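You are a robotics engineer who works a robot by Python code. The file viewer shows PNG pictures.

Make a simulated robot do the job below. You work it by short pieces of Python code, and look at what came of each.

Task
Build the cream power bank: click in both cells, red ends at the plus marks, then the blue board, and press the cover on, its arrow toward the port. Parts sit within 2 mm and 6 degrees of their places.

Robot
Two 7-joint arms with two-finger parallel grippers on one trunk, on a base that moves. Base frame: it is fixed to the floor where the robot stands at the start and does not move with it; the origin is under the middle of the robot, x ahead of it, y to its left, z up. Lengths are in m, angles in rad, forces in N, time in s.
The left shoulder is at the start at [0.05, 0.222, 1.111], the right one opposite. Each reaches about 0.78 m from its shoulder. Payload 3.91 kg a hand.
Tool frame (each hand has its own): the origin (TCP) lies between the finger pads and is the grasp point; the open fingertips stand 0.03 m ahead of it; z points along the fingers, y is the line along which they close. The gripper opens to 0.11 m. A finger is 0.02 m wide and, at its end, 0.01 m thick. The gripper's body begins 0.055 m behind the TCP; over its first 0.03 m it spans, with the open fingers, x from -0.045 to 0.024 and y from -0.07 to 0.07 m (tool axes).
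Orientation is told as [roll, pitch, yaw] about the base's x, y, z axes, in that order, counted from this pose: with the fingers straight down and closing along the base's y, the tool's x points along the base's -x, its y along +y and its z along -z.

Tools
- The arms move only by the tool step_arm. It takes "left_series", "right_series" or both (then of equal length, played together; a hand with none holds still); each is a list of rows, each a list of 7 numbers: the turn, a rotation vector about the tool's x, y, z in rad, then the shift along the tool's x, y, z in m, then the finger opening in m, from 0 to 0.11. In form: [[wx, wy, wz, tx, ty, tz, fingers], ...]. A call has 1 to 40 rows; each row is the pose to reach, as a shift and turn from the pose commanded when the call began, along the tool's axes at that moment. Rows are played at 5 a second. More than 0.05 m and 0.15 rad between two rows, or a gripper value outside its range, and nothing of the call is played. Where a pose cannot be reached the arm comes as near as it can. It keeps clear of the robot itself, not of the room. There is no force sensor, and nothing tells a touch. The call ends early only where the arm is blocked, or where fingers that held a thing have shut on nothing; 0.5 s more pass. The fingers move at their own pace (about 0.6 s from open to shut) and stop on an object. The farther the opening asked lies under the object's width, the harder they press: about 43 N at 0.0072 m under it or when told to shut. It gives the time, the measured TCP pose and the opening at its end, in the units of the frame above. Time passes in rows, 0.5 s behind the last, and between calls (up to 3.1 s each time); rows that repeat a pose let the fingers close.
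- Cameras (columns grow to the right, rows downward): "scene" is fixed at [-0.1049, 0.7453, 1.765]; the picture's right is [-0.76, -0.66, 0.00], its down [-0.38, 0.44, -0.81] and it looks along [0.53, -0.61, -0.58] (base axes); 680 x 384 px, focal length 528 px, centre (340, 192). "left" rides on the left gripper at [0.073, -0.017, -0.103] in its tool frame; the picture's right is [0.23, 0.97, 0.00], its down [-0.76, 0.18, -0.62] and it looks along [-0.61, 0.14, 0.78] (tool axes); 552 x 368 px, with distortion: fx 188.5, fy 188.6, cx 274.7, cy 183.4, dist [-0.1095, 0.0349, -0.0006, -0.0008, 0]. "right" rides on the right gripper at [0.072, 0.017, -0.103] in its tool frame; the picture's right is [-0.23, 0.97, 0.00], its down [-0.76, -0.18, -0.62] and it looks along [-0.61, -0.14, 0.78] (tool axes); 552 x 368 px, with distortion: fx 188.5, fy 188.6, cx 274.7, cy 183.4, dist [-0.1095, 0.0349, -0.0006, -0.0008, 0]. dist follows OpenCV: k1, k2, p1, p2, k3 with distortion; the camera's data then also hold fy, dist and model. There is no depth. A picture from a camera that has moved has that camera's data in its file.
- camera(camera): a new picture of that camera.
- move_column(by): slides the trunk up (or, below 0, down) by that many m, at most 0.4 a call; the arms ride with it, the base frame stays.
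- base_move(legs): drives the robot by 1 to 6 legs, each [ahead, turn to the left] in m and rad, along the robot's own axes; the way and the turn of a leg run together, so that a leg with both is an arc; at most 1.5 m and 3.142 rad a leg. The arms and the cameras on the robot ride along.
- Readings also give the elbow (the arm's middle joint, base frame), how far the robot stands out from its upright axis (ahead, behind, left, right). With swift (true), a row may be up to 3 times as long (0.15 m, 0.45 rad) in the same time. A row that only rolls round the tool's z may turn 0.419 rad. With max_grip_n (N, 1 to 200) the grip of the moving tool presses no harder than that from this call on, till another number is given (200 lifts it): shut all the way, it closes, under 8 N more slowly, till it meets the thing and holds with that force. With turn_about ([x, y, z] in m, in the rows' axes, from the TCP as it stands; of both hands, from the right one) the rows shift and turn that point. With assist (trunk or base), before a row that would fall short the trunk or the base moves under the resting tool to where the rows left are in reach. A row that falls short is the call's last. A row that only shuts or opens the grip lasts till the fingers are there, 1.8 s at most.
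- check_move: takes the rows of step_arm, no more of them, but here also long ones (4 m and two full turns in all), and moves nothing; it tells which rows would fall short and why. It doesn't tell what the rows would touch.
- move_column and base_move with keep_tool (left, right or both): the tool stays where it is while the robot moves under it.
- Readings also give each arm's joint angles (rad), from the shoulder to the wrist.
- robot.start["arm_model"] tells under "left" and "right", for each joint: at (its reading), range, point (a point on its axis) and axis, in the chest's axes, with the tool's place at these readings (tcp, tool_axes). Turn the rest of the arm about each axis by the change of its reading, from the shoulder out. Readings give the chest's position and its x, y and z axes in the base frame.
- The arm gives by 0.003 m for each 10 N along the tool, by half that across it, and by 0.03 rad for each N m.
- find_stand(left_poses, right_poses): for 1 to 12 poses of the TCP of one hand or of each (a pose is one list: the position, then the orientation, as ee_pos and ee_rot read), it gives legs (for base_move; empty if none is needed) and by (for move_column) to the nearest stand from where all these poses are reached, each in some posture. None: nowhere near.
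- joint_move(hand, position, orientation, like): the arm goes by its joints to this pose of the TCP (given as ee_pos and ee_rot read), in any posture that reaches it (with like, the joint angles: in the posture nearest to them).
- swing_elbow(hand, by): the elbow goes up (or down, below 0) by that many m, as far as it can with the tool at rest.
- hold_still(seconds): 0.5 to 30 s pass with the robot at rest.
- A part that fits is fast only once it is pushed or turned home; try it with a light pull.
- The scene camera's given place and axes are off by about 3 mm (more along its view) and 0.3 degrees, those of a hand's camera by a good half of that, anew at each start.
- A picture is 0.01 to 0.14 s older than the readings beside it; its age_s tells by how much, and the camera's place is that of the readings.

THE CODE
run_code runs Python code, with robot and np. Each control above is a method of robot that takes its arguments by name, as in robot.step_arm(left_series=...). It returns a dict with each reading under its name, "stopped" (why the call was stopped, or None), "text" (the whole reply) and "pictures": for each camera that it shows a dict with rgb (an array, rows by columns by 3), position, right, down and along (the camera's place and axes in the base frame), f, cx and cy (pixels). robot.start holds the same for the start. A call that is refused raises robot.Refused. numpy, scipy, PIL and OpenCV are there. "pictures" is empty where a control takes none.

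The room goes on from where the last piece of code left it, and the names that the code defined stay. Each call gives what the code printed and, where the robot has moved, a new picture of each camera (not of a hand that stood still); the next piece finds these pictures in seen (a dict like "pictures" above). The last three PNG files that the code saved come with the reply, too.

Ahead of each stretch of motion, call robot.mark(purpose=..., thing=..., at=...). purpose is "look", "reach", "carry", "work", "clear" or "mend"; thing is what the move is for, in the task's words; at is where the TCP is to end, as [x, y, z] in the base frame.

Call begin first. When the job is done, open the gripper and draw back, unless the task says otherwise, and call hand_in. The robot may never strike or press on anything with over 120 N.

Request:
begin()

```text
The code runs in /workdir/runs/start0.
time_s: 0.0
left_ee_pos: [0.3629, 0.1754, 1.1317]
left_ee_rot: [-0.001, 0.001, 0.001]
left_finger_gap: 0.1101
left_joint angles: [1.904, 0.761, -1.243, 1.868, -1.14, 2.011, -1.895]
left_elbow: [0.2667, 0.4141, 1.1909]
right_ee_pos: [0.3546, -0.1921, 1.1156]
right_ee_rot: [-0.001, -0.002, -0.001]
right_finger_gap: 0.11
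right_joint angles: [1.843, 0.838, -1.206, 1.95, -1.157, 2.011, -1.902]
right_elbow: [0.2568, -0.4319, 1.175]
trunk travel left (down, up): [-0.353, 0.13]
robot x, y, heading: [-0.0024, 0.0012, -0.001]
stands out: [0.408, 0.293, 0.482, 0.499]
chest position: [-0.0004, 0.0009, 1.1099]
chest axes: [[1.0, 0.0, 0.0], [0.0, 1.0, 0.0], [0.0, 0.0, 1.0]]
at 0 s; pictures: scene, right, left
```

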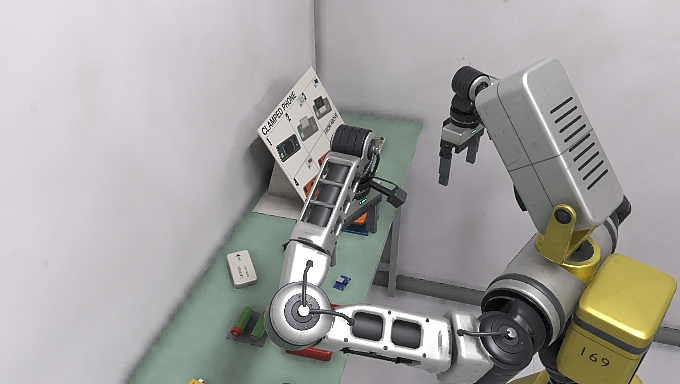

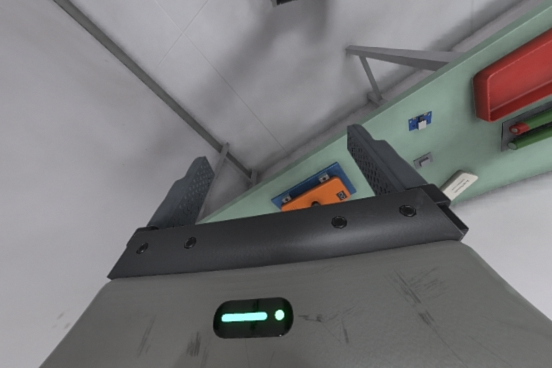

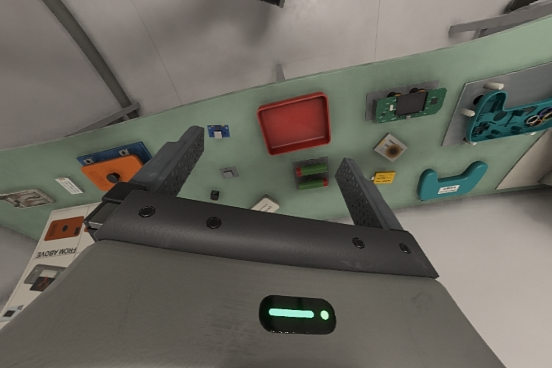

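```python
import cv2, os
from PIL import Image
print(robot.start.keys())
P=robot.start['pictures']
for k,v in P.items():
    print(k,{a:(b if a!='rgb' else b.shape) for a,b in v.items()})
def save(img,name,box=None,s=3):
    if box: img=img[box[1]:box[3],box[0]:box[2]]
    Image.fromarray(cv2.resize(np.ascontiguousarray(img),None,fx=s,fy=s,interpolation=cv2.INTER_CUBIC)).save(name)
save(P['scene']['rgb'],'a.png',(130,40,450,384),4)
save(P['left']['rgb'],'b.png',(0,50,552,300),3)
save(P['right']['rgb'],'c.png',(260,20,552,230),4)
print(robot.start['arm_model'])
print(robot.start['text'])
```

```text
dict_keys(['stopped', 'text', 'time_s', 'left_ee_pos', 'left_ee_rot', 'left_finger_gap', 'left_joint angles', 'left_elbow', 'right_ee_pos', 'right_ee_rot', 'right_finger_gap', 'right_joint angles', 'right_elbow', 'trunk travel left (down, up)', 'robot x, y, heading', 'stands out', 'chest position', 'chest axes', 'pictures', 'arm_model'])
scene {'position': array([-0.1049,  0.7453,  1.765 ]), 'right': array([-0.7555, -0.6551,  0.    ]), 'down': array([-0.3829,  0.4416, -0.8114]), 'along': array([ 0.5315, -0.613 , -0.5845]), 'f': 527.5, 'cx': 340.0, 'cy': 192.0, 'age_s': 0.119, 'rgb': (384, 680, 3)}
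right {'position': array([ 0.2816, -0.1773,  1.2173]), 'right': array([0.2265, 0.974 , 0.002 ]), 'down': array([ 0.7616, -0.1784,  0.623 ]), 'along': array([ 0.6072, -0.1396, -0.7822]), 'f': 188.5, 'cx': 274.7, 'cy': 183.4, 'fy': 188.6, 'dist': array([-0.1095,  0.0349, -0.0006, -0.0008,  0.    ]), 'model': 'radial', 'age_s': 0.12, 'rgb': (368, 552, 3)}
left {'position': array([0.2897, 0.1591, 1.2339]), 'right': array([-0.228 ,  0.9736, -0.    ]), 'down': array([0.7617, 0.1784, 0.6228]), 'along': array([ 0.6065,  0.142 , -0.7823]), 'f': 188.5, 'cx': 274.7, 'cy': 183.4, 'fy': 188.6, 'dist': array([-0.1095,  0.0349, -0.0006, -0.0008,  0.    ]), 'model': 'radial', 'age_s': 0.101, 'rgb': (368, 552, 3)}
{'left': {'at': [1.90398, 0.76149, -1.24337, 1.86785, -1.1397, 2.00992, -1.89525], 'range': [[-1.15192, 2.96706], [-0.40143, 2.56563], [-2.56563, 2.56563], [0.03491, 2.51327], [-2.86234, 2.86234], [-2.00713, 2.00713], [-3.00197, 3.00197]], 'point': [[0.05, 0.1578, 0.0], [0.05, 0.2222, 0.0], [0.1111, 0.2838, 0.0211], [0.2638, 0.4139, 0.0808], [0.3066, 0.344, 0.1276], [0.3633, 0.1761, 0.211], [0.3633, 0.1761, 0.156]], 'axis': [[0.0, -1.0, 0.0], [-0.3271, 0.0, 0.945], [-0.684, -0.6899, -0.2368], [0.5194, -0.2328, -0.8222], [-0.2895, 0.8573, -0.4256], [0.9475, 0.3198, -0.0003], [0.0001, 0.0006, 1.0]], 'slides': [False, False, False, False, False, False, False], 'tcp': [0.3633, 0.176, 0.021], 'tool_axes': [[-1.0, -0.001, 0.0001], [-0.001, 1.0, -0.0006], [-0.0001, -0.0006, -1.0]]}, 'right': {'at': [1.84324, 0.83741, -1.20637, 1.94936, -1.15768, 2.00992, -1.90171], 'range': [[-1.15192, 2.96706], [-0.40143, 2.56563], [-2.56563, 2.56563], [0.03491, 2.51327], [-2.86234, 2.86234], [-2.00713, 2.00713], [-3.00197, 3.00197]], 'point': [[0.05, -0.1578, 0.0], [0.05, -0.2222, 0.0], [0.1076, -0.2886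, 0.0161], [0.2533, -0.4308, 0.0642], [0.2966, -0.3611, 0.1107], [0.3541, -0.1935, 0.1941], [0.3542, -0.1935, 0.1391]], 'axis': [[0.0, -1.0, 0.0], [0.2691, 0.0, -0.9631], [0.6447, -0.7429, 0.1801], [-0.5064, -0.2385, 0.8287], [0.2937, 0.8558, 0.4258], [-0.9458, 0.3247, -0.0001], [0.0003, 0.0006, -1.0]], 'slides': [False, False, False, False, False, False, False], 'tcp': [0.3542, -0.1934, 0.0041], 'tool_axes': [[-1.0, -0.0002, -0.0003], [-0.0002, 1.0, 0.0006], [0.0003, 0.0006, -1.0]]}}
time_s: 0.0
left_ee_pos: [0.3629, 0.1754, 1.1317]
left_ee_rot: [-0.001, 0.001, 0.001]
left_finger_gap: 0.1101
left_joint angles: [1.904, 0.761, -1.243, 1.868, -1.14, 2.011, -1.895]
left_elbow: [0.2667, 0.4141, 1.1909]
right_ee_pos: [0.3546, -0.1921, 1.1156]
right_ee_rot: [-0.001, -0.002, -0.001]
right_finger_gap: 0.11
right_joint angles: [1.843, 0.838, -1.206, 1.95, -1.157, 2.011, -1.902]
right_elbow: [0.2568, -0.4319, 1.175]
trunk travel left (down, up): [-0.353, 0.13]
robot x, y, heading: [-0.0024, 0.0012, -0.001]
stands out: [0.408, 0.293, 0.482, 0.499]
chest position: [-0.0004, 0.0009, 1.1099]
chest axes: [[1.0, 0.0, 0.0], [0.0, 1.0, 0.0], [0.0, 0.0, 1.0]]
at 0 s; pictures: a.png, b.png, c.png
```

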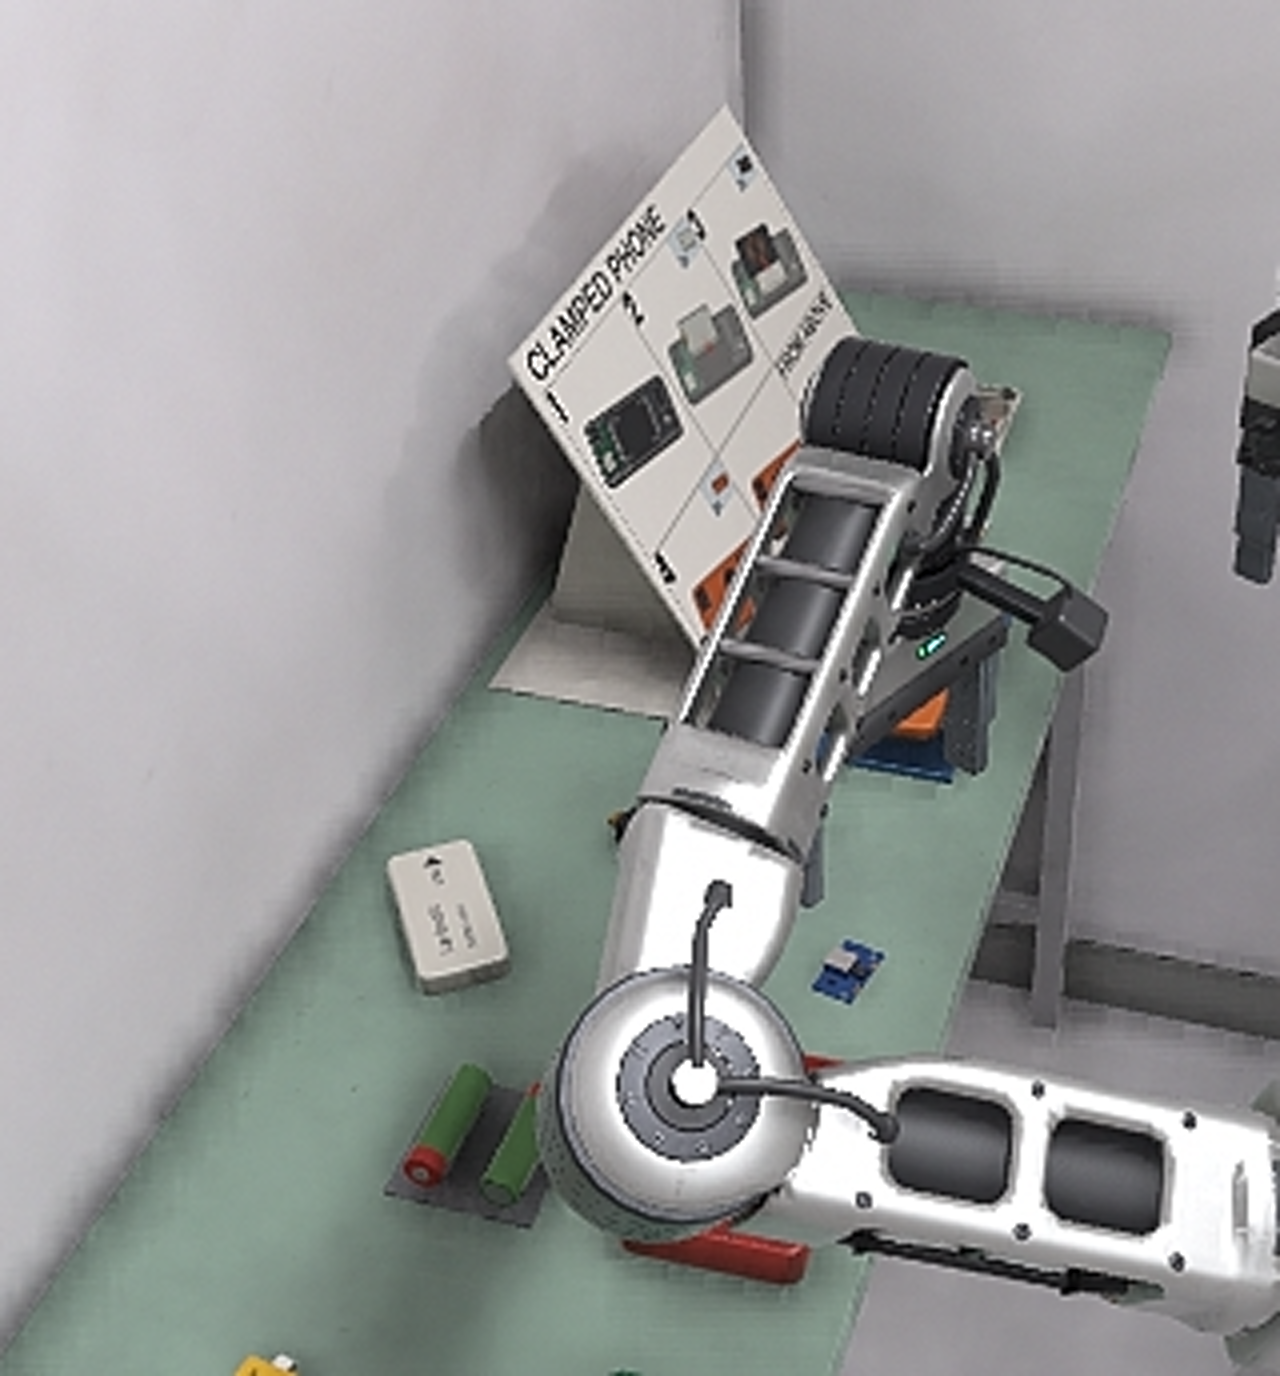

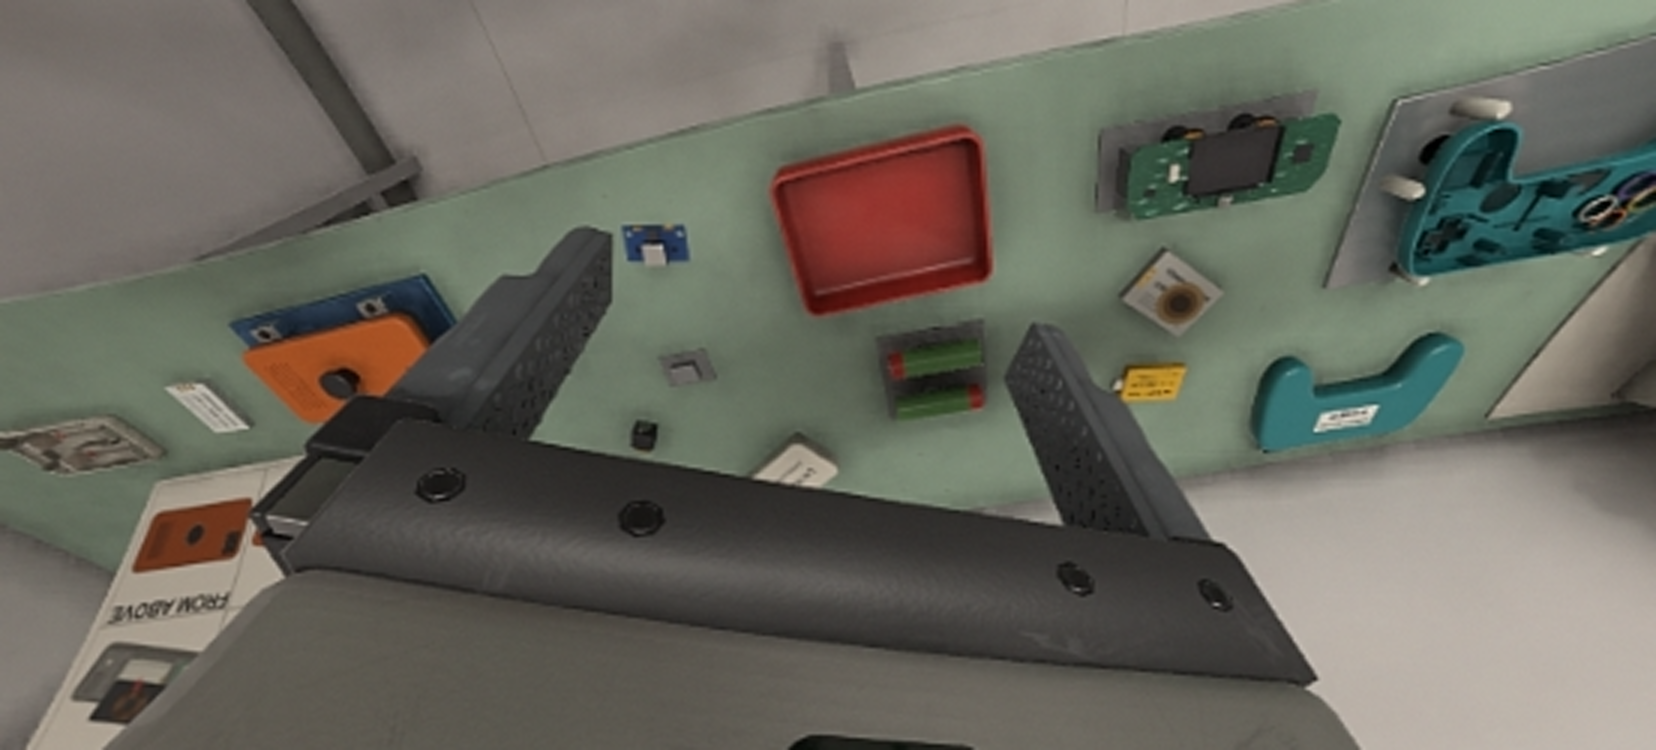

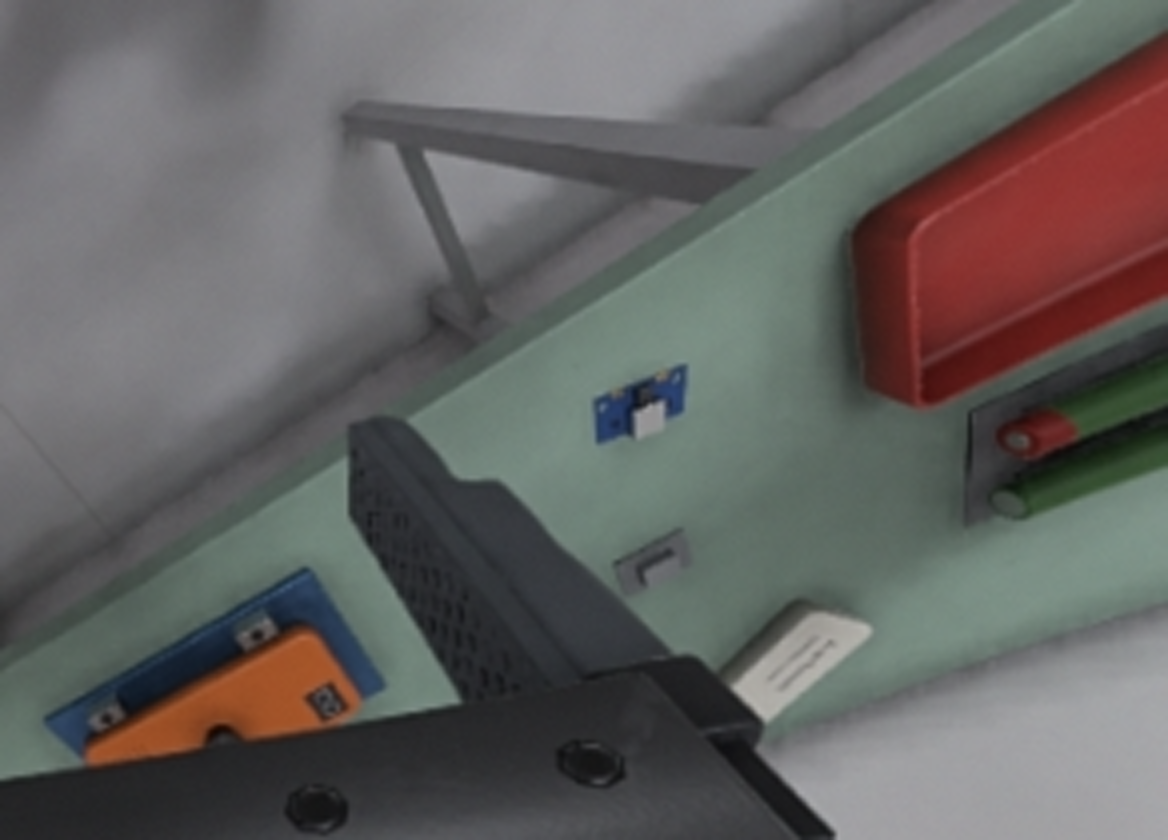

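```python
from scipy.spatial.transform import Rotation as Rot
from scipy.optimize import least_squares
def Kmat(c): return np.array([[c['f'],0,c['cx']],[0,c.get('fy',c['f']),c['cy']],[0,0,1.]])
def Rc(c): return np.array([c['right'],c['down'],c['along']],float)
def dist(c): return np.array(c.get('dist',np.zeros(5)),float)
def ray(c,uv):
    p=cv2.undistortPointsIter(np.array([[uv]],float),Kmat(c),dist(c),None,None,(cv2.TERM_CRITERIA_COUNT|cv2.TERM_CRITERIA_EPS,100,1e-9))[0,0]
    d=Rc(c).T@np.array([p[0],p[1],1.]); return d/np.linalg.norm(d)
def proj(c,X):
    X=np.atleast_2d(np.array(X,float)); q=(X-c['position'])@Rc(c).T
    x=q[:,0]/q[:,2]; y=q[:,1]/q[:,2]; k=dist(c); r2=x*x+y*y
    s=1+k[0]*r2+k[1]*r2*r2+k[4]*r2**3
    xd=x*s+2*k[2]*x*y+k[3]*(r2+2*x*x); yd=y*s+k[2]*(r2+2*y*y)+2*k[3]*x*y
    return np.c_[c['f']*xd+c['cx'],c.get('fy',c['f'])*yd+c['cy']]
def onz(c,uv,z):
    d=ray(c,uv); return c['position']+d*(z-c['position'][2])/d[2]
def tri(*obs):
    A=np.zeros((3,3));b=np.zeros(3)
    for c,uv in obs:
        d=ray(c,uv);M=np.eye(3)-np.outer(d,d);A+=M;b+=M@c['position']
    X=np.linalg.solve(A,b)
    return X.round(4),[np.round(proj(c,X)[0]-uv,1) for c,uv in obs]
S,L,R_=P['scene'],P['left'],P['right']
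print('board',tri((S,(130+850/4,40+972/4)),(L,(657/3,50+243/3)),(R_,(260+641/4,20+404/4))))
print('cover',tri((S,(130+510/4,40+957/4)),(L,(838/3,50+468/3)),(R_,(260+872/4,20+628/4))))
print('cell red end',tri((S,(130+422/4,40+1170/4)),(L,(981/3,50+397/3))))
def ortho(c,z,x0,x1,y0,y1,res=0.001):
    xs=np.arange(x1,x0,-res); ys=np.arange(y1,y0,-res)
    XX,YY=np.meshgrid(xs,ys,indexing='ij')
    pts=np.c_[XX.ravel(),YY.ravel(),np.full(XX.size,z)]
    uv=proj(c,pts); q=(pts-c['position'])@Rc(c).T
    uv[q[:,2]<0.01]=-10
    uv=uv.reshape(XX.shape+(2,)).astype(np.float32)
    return cv2.remap(np.ascontiguousarray(c['rgb']),uv[...,0],uv[...,1],cv2.INTER_CUBIC)
save(L['rgb'],'a.png',(0,130,160,260),8)
save(S['rgb'],'b.png',(330,100,440,250),8)
```

```text
board (array([0.4658, 0.0794, 0.8676]), [array([-0.3,  1. ]), array([-1.4, -0.1]), array([0.8, 0.2])])
cover (array([0.6051, 0.2289, 0.9064]), [array([-4.9, -0.5]), array([-6.3, -2.5]), array([ 6.8, -2.6])])
cell red end (array([0.5306, 0.3435, 0.8844]), [array([0.4, 0.5]), array([-0.1,  0.5])])
at 0 s; pictures: a.png, b.png
```

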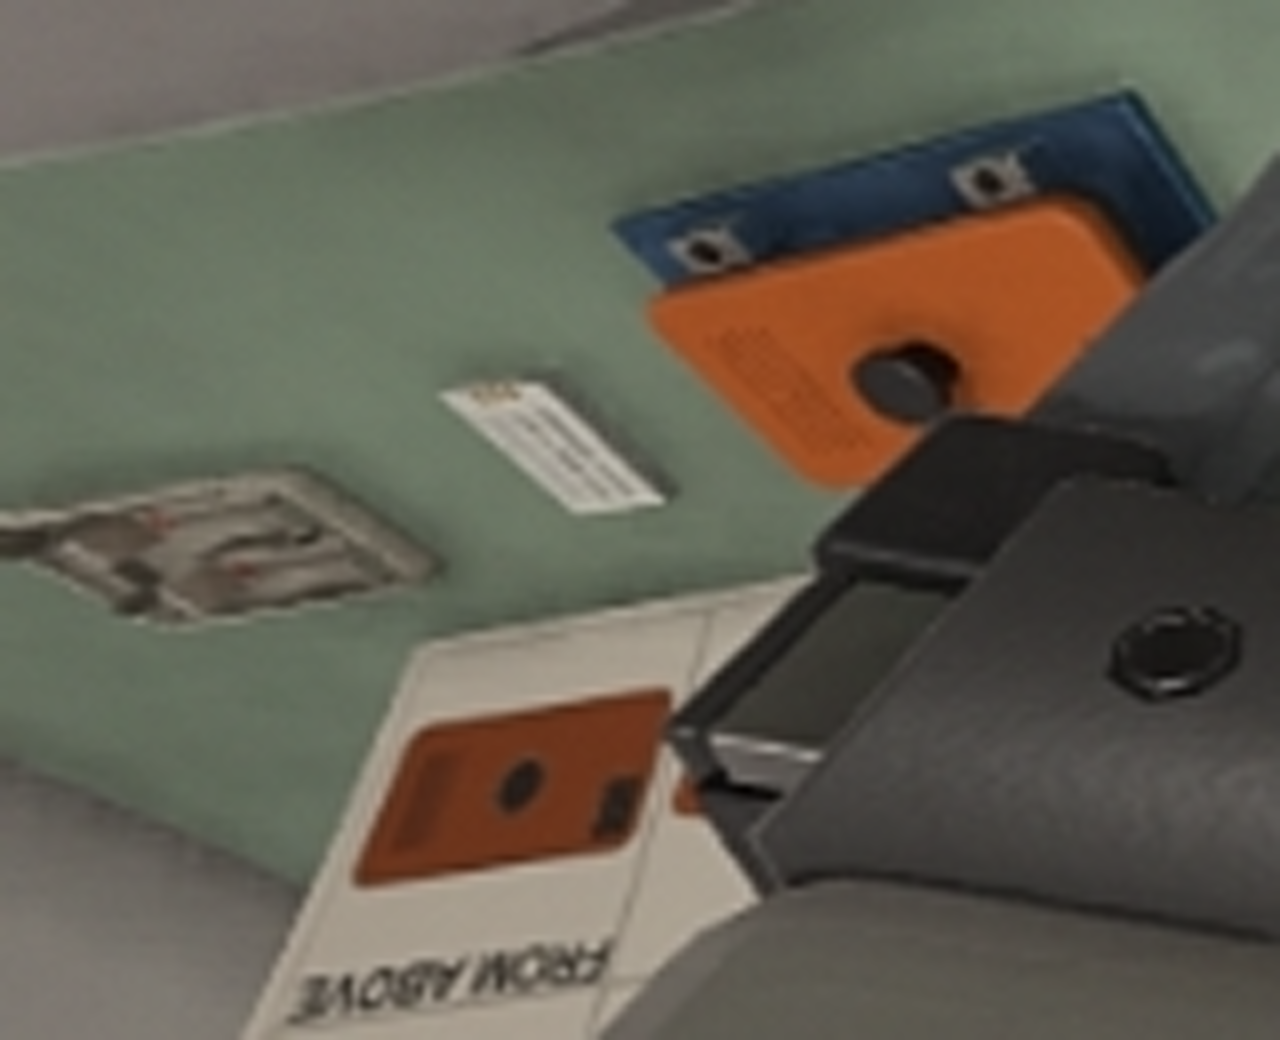

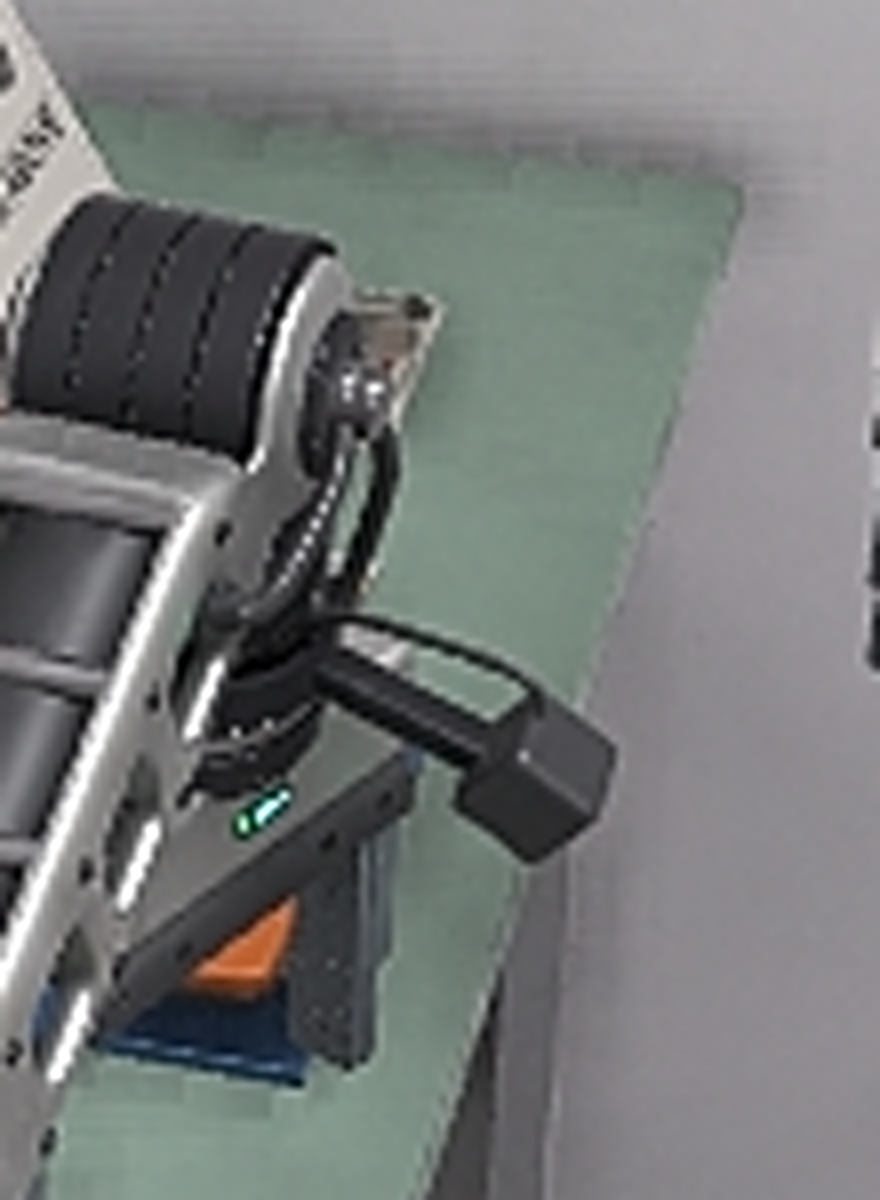

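```python
def grid(img,x0,x1,y0,y1,res,step=0.1):
    img=img.copy()
    for x in np.arange(np.ceil(x0/step-1e-6)*step,x1,step):
        r=int(round((x1-x)/res)); cv2.line(img,(0,r),(12,r),(255,255,0),1); cv2.putText(img,'%.3g'%x,(14,r+4),0,0.4,(255,255,0),1)
        for y in np.arange(np.ceil(y0/step-1e-6)*step,y1,step):
            cv2.circle(img,(int(round((y1-y)/res)),r),1,(255,255,0),-1)
    for y in np.arange(np.ceil(y0/step-1e-6)*step,y1,step):
        r=int(round((y1-y)/res)); cv2.line(img,(r,0),(r,12),(255,255,0),1); cv2.putText(img,'%.3g'%round(y,4),(r-12,24),0,0.4,(255,255,0),1)
    return img
b=(0.3,0.85,-0.8,0.9)
ims=[grid(ortho(c,0.865,*b),*b,0.001) for c in (S,L,R_)]
Image.fromarray(np.vstack(ims)).save('a.png')
print(tri((S,(330+437/8,100+300/8)),(L,(-3,130+515/8))))
```

```text
(array([ 0.8526, -0.6023,  0.8199]), [array([-0.1,  0. ]), array([-0.1, -0. ])])
at 0 s; pictures: a.png
```

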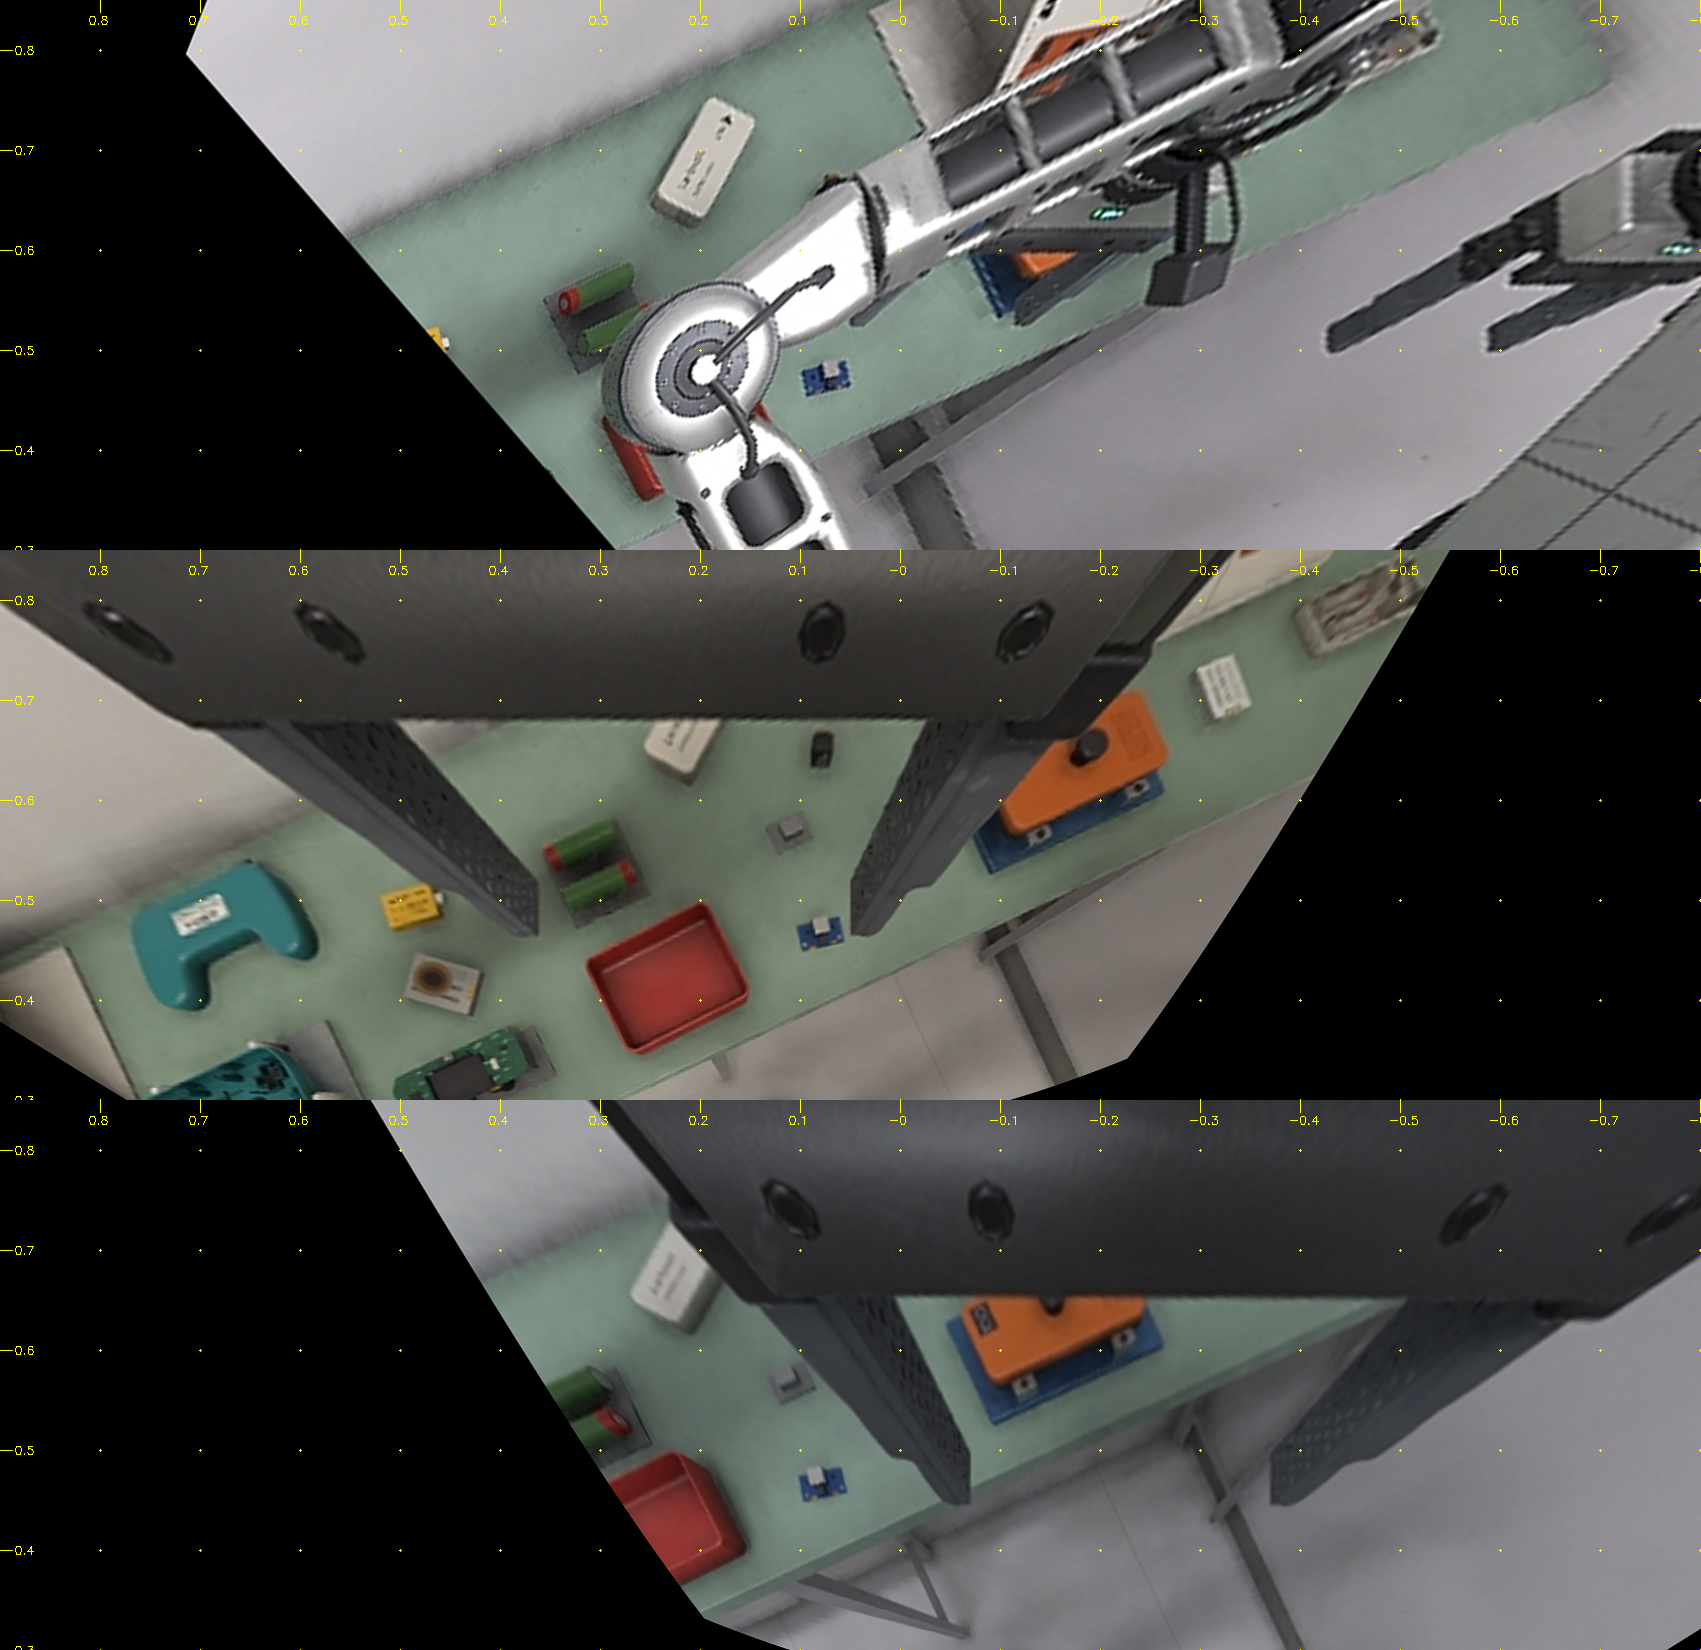

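```python
th=np.radians(24)
U=np.array([np.cos(th),np.sin(th),0]);V=np.array([-np.sin(th),np.cos(th),0])
for z in (0,0.1,0.3,0.8): print(z,onz(L,(275,5),z).round(3),onz(R_,(285,4),z).round(3))
for yaw in (th+np.pi/2,th-np.pi/2):
    poses=[[0.55,0.32,0.90,0,0,yaw],[0.51,0.30,0.90,0,0,yaw],[0.466,0.08,0.9,0,0,0.2],[0.68,0.2,0.9,0,0,-0.5],[0.79,-0.45,0.91,0,0,yaw]]
    for kw in ('left_poses','right_poses'):
        try:
            r=robot.find_stand(**{kw:poses}); print(round(yaw,2),kw,r['text'])
        except Exception as e: print(e)
save(L['rgb'],'a.png',(150,0,400,100),5)
save(R_['rgb'],'b.png',(150,0,480,200),4)
save(S['rgb'],'c.png',(380,30,680,384),3)
```

```text
0 [0.14  0.126 0.   ] [ 0.143 -0.09   0.   ]
0.1 [0.152 0.129 0.1  ] [ 0.154 -0.097  0.1  ]
0.3 [0.176 0.134 0.3  ] [ 0.177 -0.111  0.3  ]
0.8 [0.237 0.148 0.8  ] [ 0.234 -0.147  0.8  ]
1.99 left_poses legs: [[0.0, -0.785], [0.5303, 0.0], [0.0, 0.785]]
by: 0.0
1.99 right_poses legs: [[0.0, -0.321], [0.2372, 0.0], [0.0, 1.368]]
by: 0.0
-1.15 left_poses legs: [[0.0, -0.785], [0.5303, 0.0], [0.0, 0.785]]
by: 0.0
-1.15 right_poses legs: [[0.0, -0.321], [0.2372, 0.0], [0.0, 1.368]]
by: 0.0
at 0 s; pictures: scene, a.png, b.png, c.png
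```

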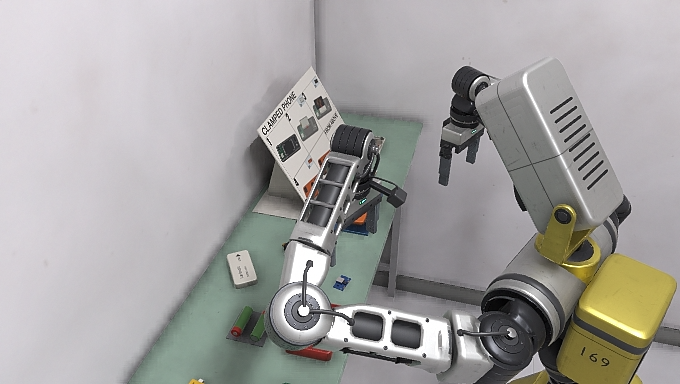

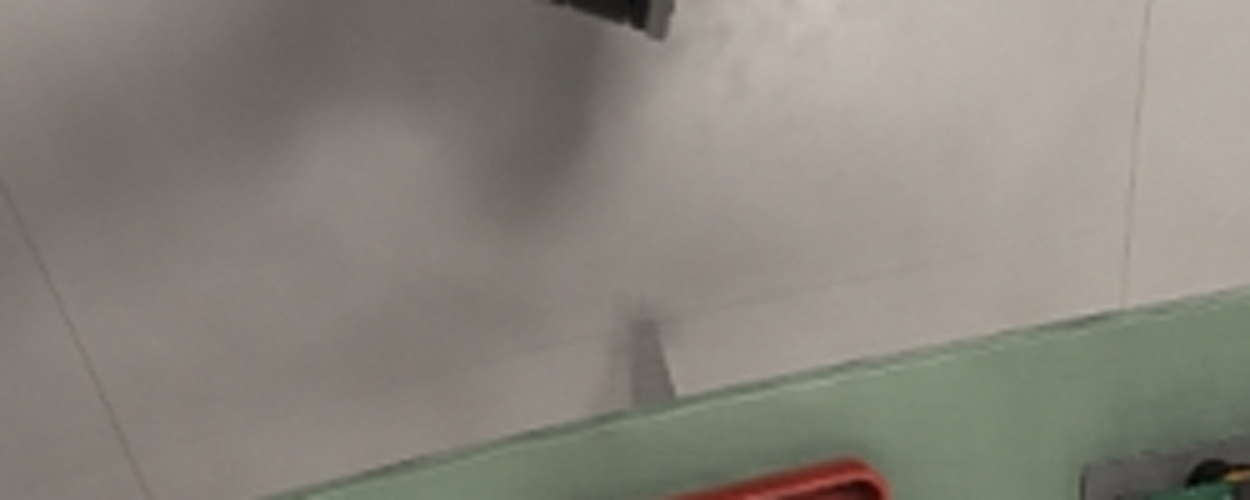

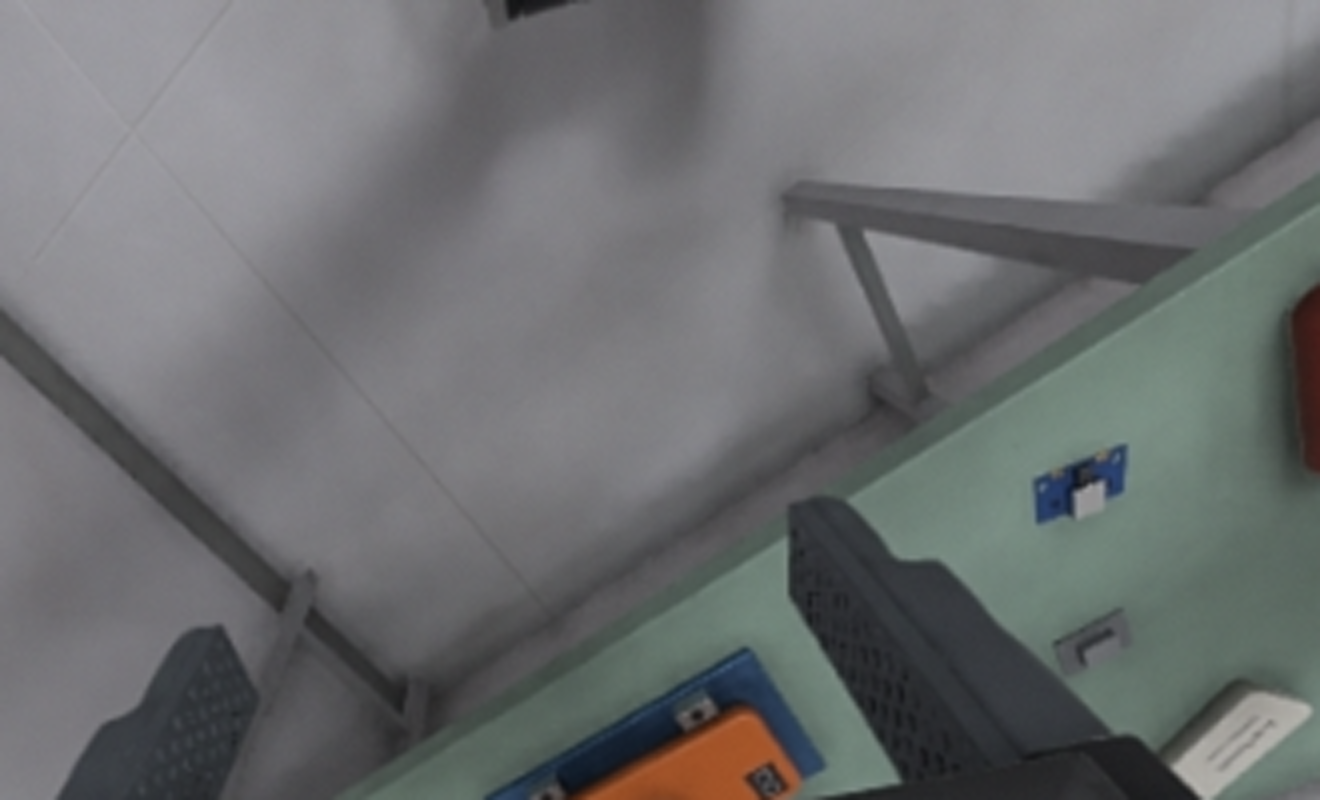

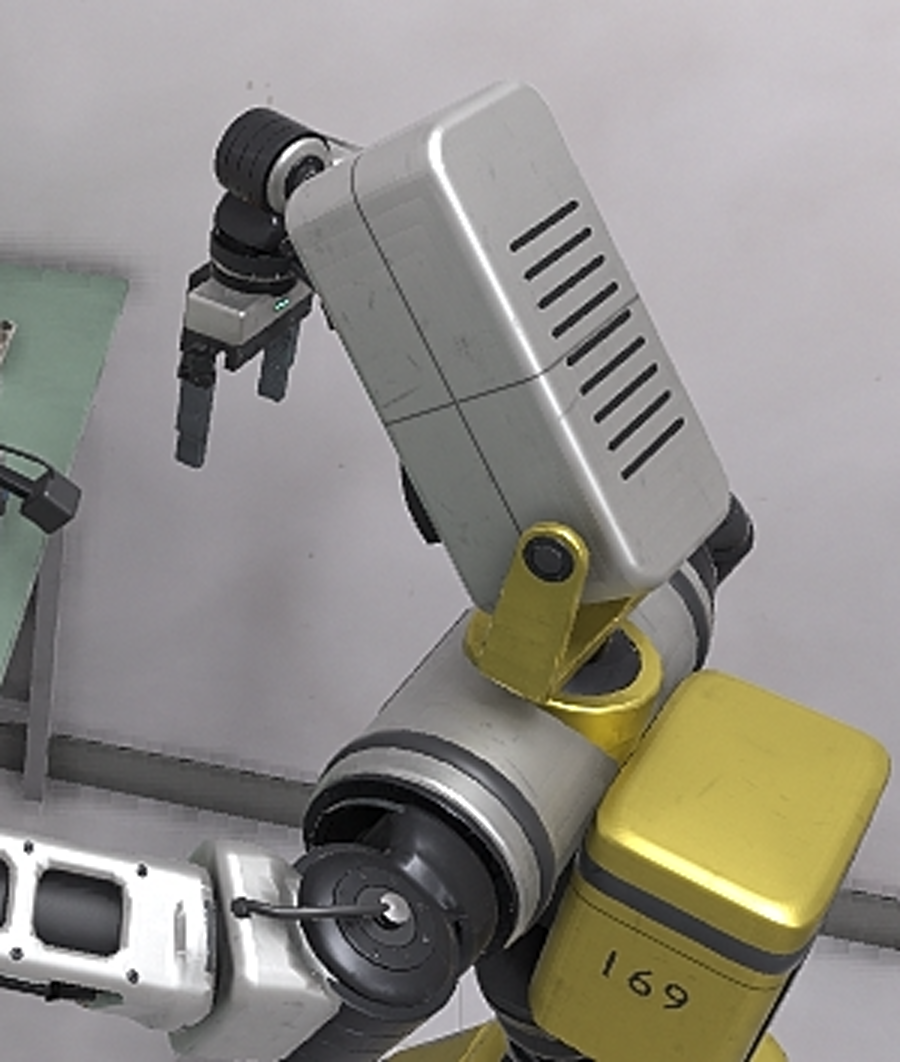

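```python
def uv(p): p=np.array(p); return np.round([p@U,p@V,p[2]],3)
for n,q in dict(leg1=(347,48),leg2=(227,143),wall1=(57,3),wall2=(250,178),back=(367,96)).items(): X=onz(R_,q,0); print(n,X.round(3),uv(X))
for n,q in dict(corner=(423,123),edge=(340,380),e2=(385,240),back=(140,362),back2=(262,196),cardfoot=(252,211)).items(): X=onz(S,q,0.865); print(n,X.round(3),uv(X))
for q in [(0,150),(200,100),(400,60),(52,211),(100,202)]: print(q,uv(onz(L,q,0.865)))
AM=robot.start['arm_model']
def fk(h,q,full=False):
    m=AM[h];T=np.eye(4);pts=[]
    for i in range(7):
        p=np.array(m['point'][i]);a=np.array(m['axis'][i]);a/=np.linalg.norm(a)
        pts.append(T[:3,:3]@p+T[:3,3])
        Rm=Rot.from_rotvec(a*(q[i]-m['at'][i])).as_matrix();Ti=np.eye(4);Ti[:3,:3]=Rm;Ti[:3,3]=p-Rm@p;T=T@Ti
    p=T[:3,:3]@m['tcp']+T[:3,3];Rm=T[:3,:3]@np.array(m['tool_axes']).T
    return (p,Rm,pts) if full else (p,Rm)
R0=np.diag([-1.,1,-1])
def Rt(rpy): return Rot.from_euler('xyz',rpy).as_matrix()@R0
def rpy_of(Rm): return Rot.from_matrix(Rm@R0).as_euler('xyz')
def ik(h,p,Rm,stand,q0):
    Rb=Rot.from_euler('z',stand[2]).as_matrix();pc=Rb.T@(np.array(p)-[stand[0],stand[1],stand[3]]);Rcx=Rb.T@Rm
    rg=np.array(AM[h]['range'])
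    def f(q):
        a,b=fk(h,q);return np.r_[(a-pc)*10,Rot.from_matrix(b@Rcx.T).as_rotvec(),0.002*(q-q0)]
    s=least_squares(f,np.clip(q0,rg[:,0]+.02,rg[:,1]-.02),bounds=(rg[:,0],rg[:,1]))
    return s.x,np.linalg.norm(s.fun[:6])
q0=np.array(AM['left']['at'])
for stand in [(0.375,-0.375,0,1.11),(0.33,-0.36,0,1.11),(0.27,-0.33,-0.5,1.11),(0.24,-0.27,-0.84,1.11)]:
    print(stand,uv([stand[0],stand[1],0]))
    for n,p,yaw in [('far',[0.55,0.32,0.90],th+1.57),('far',[0.55,0.32,0.90],th-1.57),('board',[0.466,0.08,0.9],0.2),('cover',[0.68,0.2,0.9],-0.5),('mid',[0.68,-0.15,1.02],th-1.57),('case',[0.79,-0.45,0.91],th-1.57),('case',[0.79,-0.45,0.91],th+1.57),('caseb',[0.81,-0.52,0.91],th-1.57)]:
        q,e=ik('left',p,Rt([0,0,yaw]),stand,np.r_[q0[:6],0]);print('  ',n,round(yaw,2),q.round(2),round(e,4),fk('left',q,True)[2][3].round(2))
```

```text
leg1 [0.395 0.206 0.   ] [0.445 0.027 0.   ]
leg2 [ 0.791 -0.642  0.   ] [ 0.462 -0.908  0.   ]
wall1 [-0.094 -1.164  0.   ] [-0.56  -1.025  0.   ]
wall2 [ 1.127 -0.576  0.   ] [ 0.795 -0.985  0.   ]
back [0.679 0.325 0.   ] [0.753 0.021 0.   ]
corner [ 0.766 -0.711  0.865] [ 0.41  -0.961  0.865]
edge [0.302 0.276 0.865] [0.388 0.129 0.865]
e2 [ 0.486 -0.114  0.865] [ 0.398 -0.302  0.865]
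back [0.634 0.509 0.865] [0.786 0.207 0.865]
back2 [ 0.871 -0.036  0.865] [ 0.781 -0.387  0.865]
cardfoot [0.839 0.03  0.865] [ 0.779 -0.314  0.865]
(0, 150) [ 0.403 -0.632  0.865]
(200, 100) [ 0.393 -0.129  0.865]
(400, 60) [0.391 0.237 0.865]
(52, 211) [ 0.596 -0.732  0.865]
(100, 202) [ 0.59  -0.547  0.865]
(0.375, -0.375, 0, 1.11) [ 0.19  -0.495  0.   ]
   far 1.99 [ 1.64  1.95 -1.67  1.31 -1.59  1.53 -1.8 ] 0.0 [-0.04  0.51 -0.01]
   far -1.15 [-0.54  2.27 -1.16  1.31 -2.86 -0.88 -2.63] 0.0 [0.15 0.46 0.15]
   board 0.2 [ 1.19  2.55 -1.58  2.46 -1.57  1.2  -3.  ] 0.039 [-0.17  0.4   0.09]
   cover -0.5 [-0.47  2.57 -0.8   1.99 -1.59  0.01 -3.  ] 0.4386 [0.17 0.4  0.21]
   mid -1.15 [ 1.36  1.04 -0.91  2.31 -1.32  1.99 -3.  ] 0.0 [ 0.21  0.47 -0.02]
   case -1.15 [ 1.56  0.01 -1.59  1.42 -1.58  1.55 -2.89] 0.0 [ 0.35  0.21 -0.  ]
   case 1.99 [ 1.55  0.01 -1.58  1.42 -1.59  1.56  0.25] 0.0 [ 0.35  0.21 -0.01]
   caseb -1.15 [ 1.56 -0.26 -1.6   1.02 -1.57  1.54 -3.  ] 0.0112 [ 0.33  0.13 -0.  ]
(0.33, -0.36, 0, 1.11) [ 0.155 -0.463  0.   ]
   far 1.99 [ 1.62  1.86 -1.66  1.31 -1.57  1.52 -1.7 ] 0.0 [-0.02  0.51 -0.  ]
   far -1.15 [-0.63  2.33 -1.04  1.31 -2.86 -0.88 -2.54] 0.0 [0.17 0.45 0.15]
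   board 0.2 [ 1.63  2.39 -1.69  2.45 -1.66  1.56 -2.87] 0.0 [-0.15  0.44 -0.01]
   cover -0.5 [-0.33  2.33 -0.52  1.91 -1.57  0.48 -3.  ] 0.4507 [0.13 0.44 0.18]
   mid -1.15 [ 1.41  0.91 -1.    2.15 -1.42  2.01 -3.  ] 0.0568 [ 0.25  0.45 -0.02]
   case -1.15 [ 1.58 -0.08 -1.62  1.18 -1.57  1.52 -3.  ] 0.0462 [0.35 0.18 0.  ]
   case 1.99 [ 1.56 -0.09 -1.59  1.13 -1.57  1.55  0.08] 0.0 [ 0.34  0.17 -0.  ]
   caseb -1.15 [ 1.6  -0.33 -1.67  0.85 -1.57  1.43 -3.  ] 0.1661 [0.33 0.11 0.  ]
(0.27, -0.33, -0.5, 1.11) [ 0.112 -0.411  0.   ]
   far 1.99 [ 1.68  2.43 -1.6   1.26 -1.66  1.59 -1.82] 0.0 [-0.16  0.43 -0.02]
   far -1.15 [ 0.14  2.14 -1.99  1.26 -2.86 -0.91 -2.62] 0.0 [0.02 0.48 0.14]
   board 0.2 [-0.25  2.57 -1.87  2.42 -2.07 -0.46 -2.17] 0.0 [0.1  0.4  0.23]
   cover -0.5 [-0.33  2.33 -1.38  1.57 -2.86 -0.75 -1.64] 0.0 [0.12 0.45 0.18]
   mid -1.15 [ 2.97  1.63 -2.52  2.3  -1.32  1.94 -3.  ] 0.043 [ 0.07  0.52 -0.01]
   case -1.15 [ 1.54  0.53 -1.56  1.42 -1.59  1.56 -2.9 ] 0.0 [ 0.32  0.36 -0.01]
   case 1.99 [ 1.53  0.53 -1.54  1.42 -1.61  1.57  0.24] 0.0 [ 0.32  0.36 -0.01]
   caseb -1.15 [ 1.56  0.26 -1.6   1.04 -1.57  1.54 -3.  ] 0.0189 [ 0.34  0.28 -0.  ]
(0.24, -0.27, -0.84, 1.11) [ 0.109 -0.344  0.   ]
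   far 1.99 [ 0.91  2.57 -2.27  1.29 -0.51  0.93 -2.19] 0.0 [-0.15  0.4   0.14]
   far -1.15 [ 0.6   2.29 -2.57  1.29 -2.86 -0.89 -2.66] 0.0019 [-0.07  0.45  0.15]
   board 0.2 [ 0.08  2.57 -2.38  2.43 -2.14 -0.41 -2.19] 0.0 [0.02 0.4  0.24]
   cover -0.5 [ 0.08  2.31 -1.93  1.62 -2.86 -0.72 -1.68] 0.0 [0.03 0.46 0.18]
   mid -1.15 [ 1.91  1.94 -1.39  2.36 -1.29  2.01 -2.99] 0.0 [-0.04  0.51 -0.03]
   case -1.15 [ 1.53  0.88 -1.54  1.5  -1.6   1.57 -2.84] 0.0 [ 0.25  0.44 -0.01]
   case 1.99 [ 1.52  0.88 -1.52  1.5  -1.61  1.57  0.3 ] 0.0 [ 0.25  0.44 -0.01]
   caseb -1.15 [ 1.55  0.62 -1.56  1.12 -1.59  1.56 -2.95] 0.0 [ 0.3   0.38 -0.01]
at 0 s; pictures: none, as the robot has not moved
```

```python
def W(u,v,z): return U*u+V*v+np.array([0,0,z])
def Ry(deg): return Rt([0,0,th+np.radians(deg)])
stand=(0.2016,-0.096,0.94,1.11)
q=np.array(AM['right']['at'])
for n,p,yaw in [('hi',W(.58,0,1.02),300),('near',W(.59,.067,0.90),270),('far',W(.635,.07,0.90),270),('farhi',W(.635,.07,0.98),270),('mid',W(.54,-.2,1.03),270),('mid',W(.52,-.4,1.03),270),('mid',W(.52,-.6,1.03),270),('case',W(.55,-.74,.99),270),('case',W(.55,-.74,.91),270),('case',W(.55,-.74,.91),180),('case',W(.55,-.80,.91),90),('case',W(.55,-.80,.98),90),('board',W(.458,-.118,.9),166),('cover',W(.70,-.094,.9),128)]:
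    q,e=ik('right',p,Ry(yaw),stand,q);print('  ',n,round(yaw,2),q.round(2),round(e,4),fk('right',q,True)[2][3].round(2))
# card corners
print(uv(tri((S,(312,66)),(S,(312,66.1)))[0]))
for u_ in (0.7,0.74,0.78):
    for q_ in ((312,66),(257,131)):
        d=ray(S,q_);X=S['position']+d*(u_-S['position']@U)/(d@U);print(uv(X))
```

```text
hi 300 [ 1.73  0.4  -1.47  1.53 -1.43  1.74 -0.42] 0.0 [ 0.33 -0.32  0.05]
   near 270 [ 1.54  0.19 -1.59  1.25 -1.59  1.54  0.01] 0.0 [ 0.35 -0.26 -0.01]
   far 270 [ 1.54  0.15 -1.59  1.04 -1.59  1.54 -0.16] 0.0 [ 0.35 -0.25 -0.01]
   farhi 270 [ 1.67  0.14 -1.53  1.01 -1.52  1.67 -0.17] 0.0 [ 0.35 -0.24  0.03]
   mid 270 [ 1.8   1.07 -1.4   2.21 -1.26  1.8   0.13] 0.0 [ 0.2  -0.47  0.04]
   mid 270 [ 1.89  1.87 -1.34  2.38 -1.22  2.   -0.47] 0.0 [-0.02 -0.51 -0.02]
   mid 270 [ 1.68  2.28 -1.22  1.96 -1.47  2.01 -1.37] 0.0 [-0.13 -0.46 -0.01]
   case 270 [ 1.61  2.19 -1.34  1.37 -1.65  1.83 -1.88] 0.0 [-0.11 -0.48 -0.  ]
   case 270 [ 1.71  2.22 -1.61  1.4  -1.67  1.63 -1.88] 0.0 [-0.11 -0.47 -0.02]
   case 180 [ 1.79  2.22 -1.62  1.4  -1.72  1.67 -0.31] 0.0 [-0.11 -0.47 -0.04]
   case 90 [ 1.87  2.12 -1.59  1.05 -1.82  1.69  1.02] 0.0 [-0.08 -0.49 -0.04]
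   case 90 [ 1.74  2.07 -1.33  1.03 -1.85  1.86  1.  ] 0.0 [-0.07 -0.49 -0.02]
   board 166 [ 1.38  0.7  -1.46  2.32 -1.69  1.66  2.37] 0.0 [ 0.29 -0.4  -0.04]
   cover 128 [ 1.43  0.67 -1.42  1.42 -1.69  1.62  2.17] 0.0 [ 0.29 -0.39 -0.03]
[0.207 0.724 1.765]
[ 0.7   -0.621  1.178]
[ 0.7  -0.24  1.17]
[ 0.74 -0.73  1.13]
[ 0.74  -0.318  1.122]
[ 0.78  -0.84   1.082]
[ 0.78  -0.397  1.074]
at 0 s; pictures: none, as the robot has not moved
```

```python
LOG=[]
def snap(*cams):
    out=[]
    for c in cams:
        r=robot.camera(camera=c);p=dict(r['pictures'][c]);p['name']=c;p['r']={k:v for k,v in r.items() if k!='pictures'};LOG.append(p);out.append(p)
    return out if len(out)>1 else out[0]
robot.mark(purpose='reach',thing='cell',at=[0.566,0.077,1.116])
r=robot.base_move(legs=[[0,-0.445],[0.223,0]]);print(r['text'])
S1,L1,R1=snap('scene','left','right')
print(R1['r'])
```

```text
time_s: 3.3
left_ee_pos: [0.6088, -0.0989, 1.1322]
left_ee_rot: [0.0, 0.0, -0.449]
left_finger_gap: 0.1101
left_joint angles: [1.902, 0.761, -1.243, 1.868, -1.14, 2.011, -1.895]
left_elbow: [0.6232, 0.1626, 1.1908]
right_ee_pos: [0.4396, -0.4266, 1.1146]
right_ee_rot: [0.001, 0.001, -0.449]
right_finger_gap: 0.11
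right_joint angles: [1.843, 0.836, -1.206, 1.95, -1.159, 2.011, -1.902]
right_elbow: [0.245, -0.5978, 1.1764]
trunk travel left (down, up): [-0.353, 0.13]
robot x, y, heading: [0.2042, -0.1004, -0.453]
stands out: [0.409, 0.293, 0.482, 0.499]
chest position: [0.2044, -0.0981, 1.1106]
chest axes: [[0.9006, -0.4346, -0.0004], [0.4346, 0.9006, 0.0], [0.0003, -0.0002, 1.0]]
{'stopped': None, 'text': 'taken', 'taken': ''}
at 3 s; pictures: scene, right, left
```

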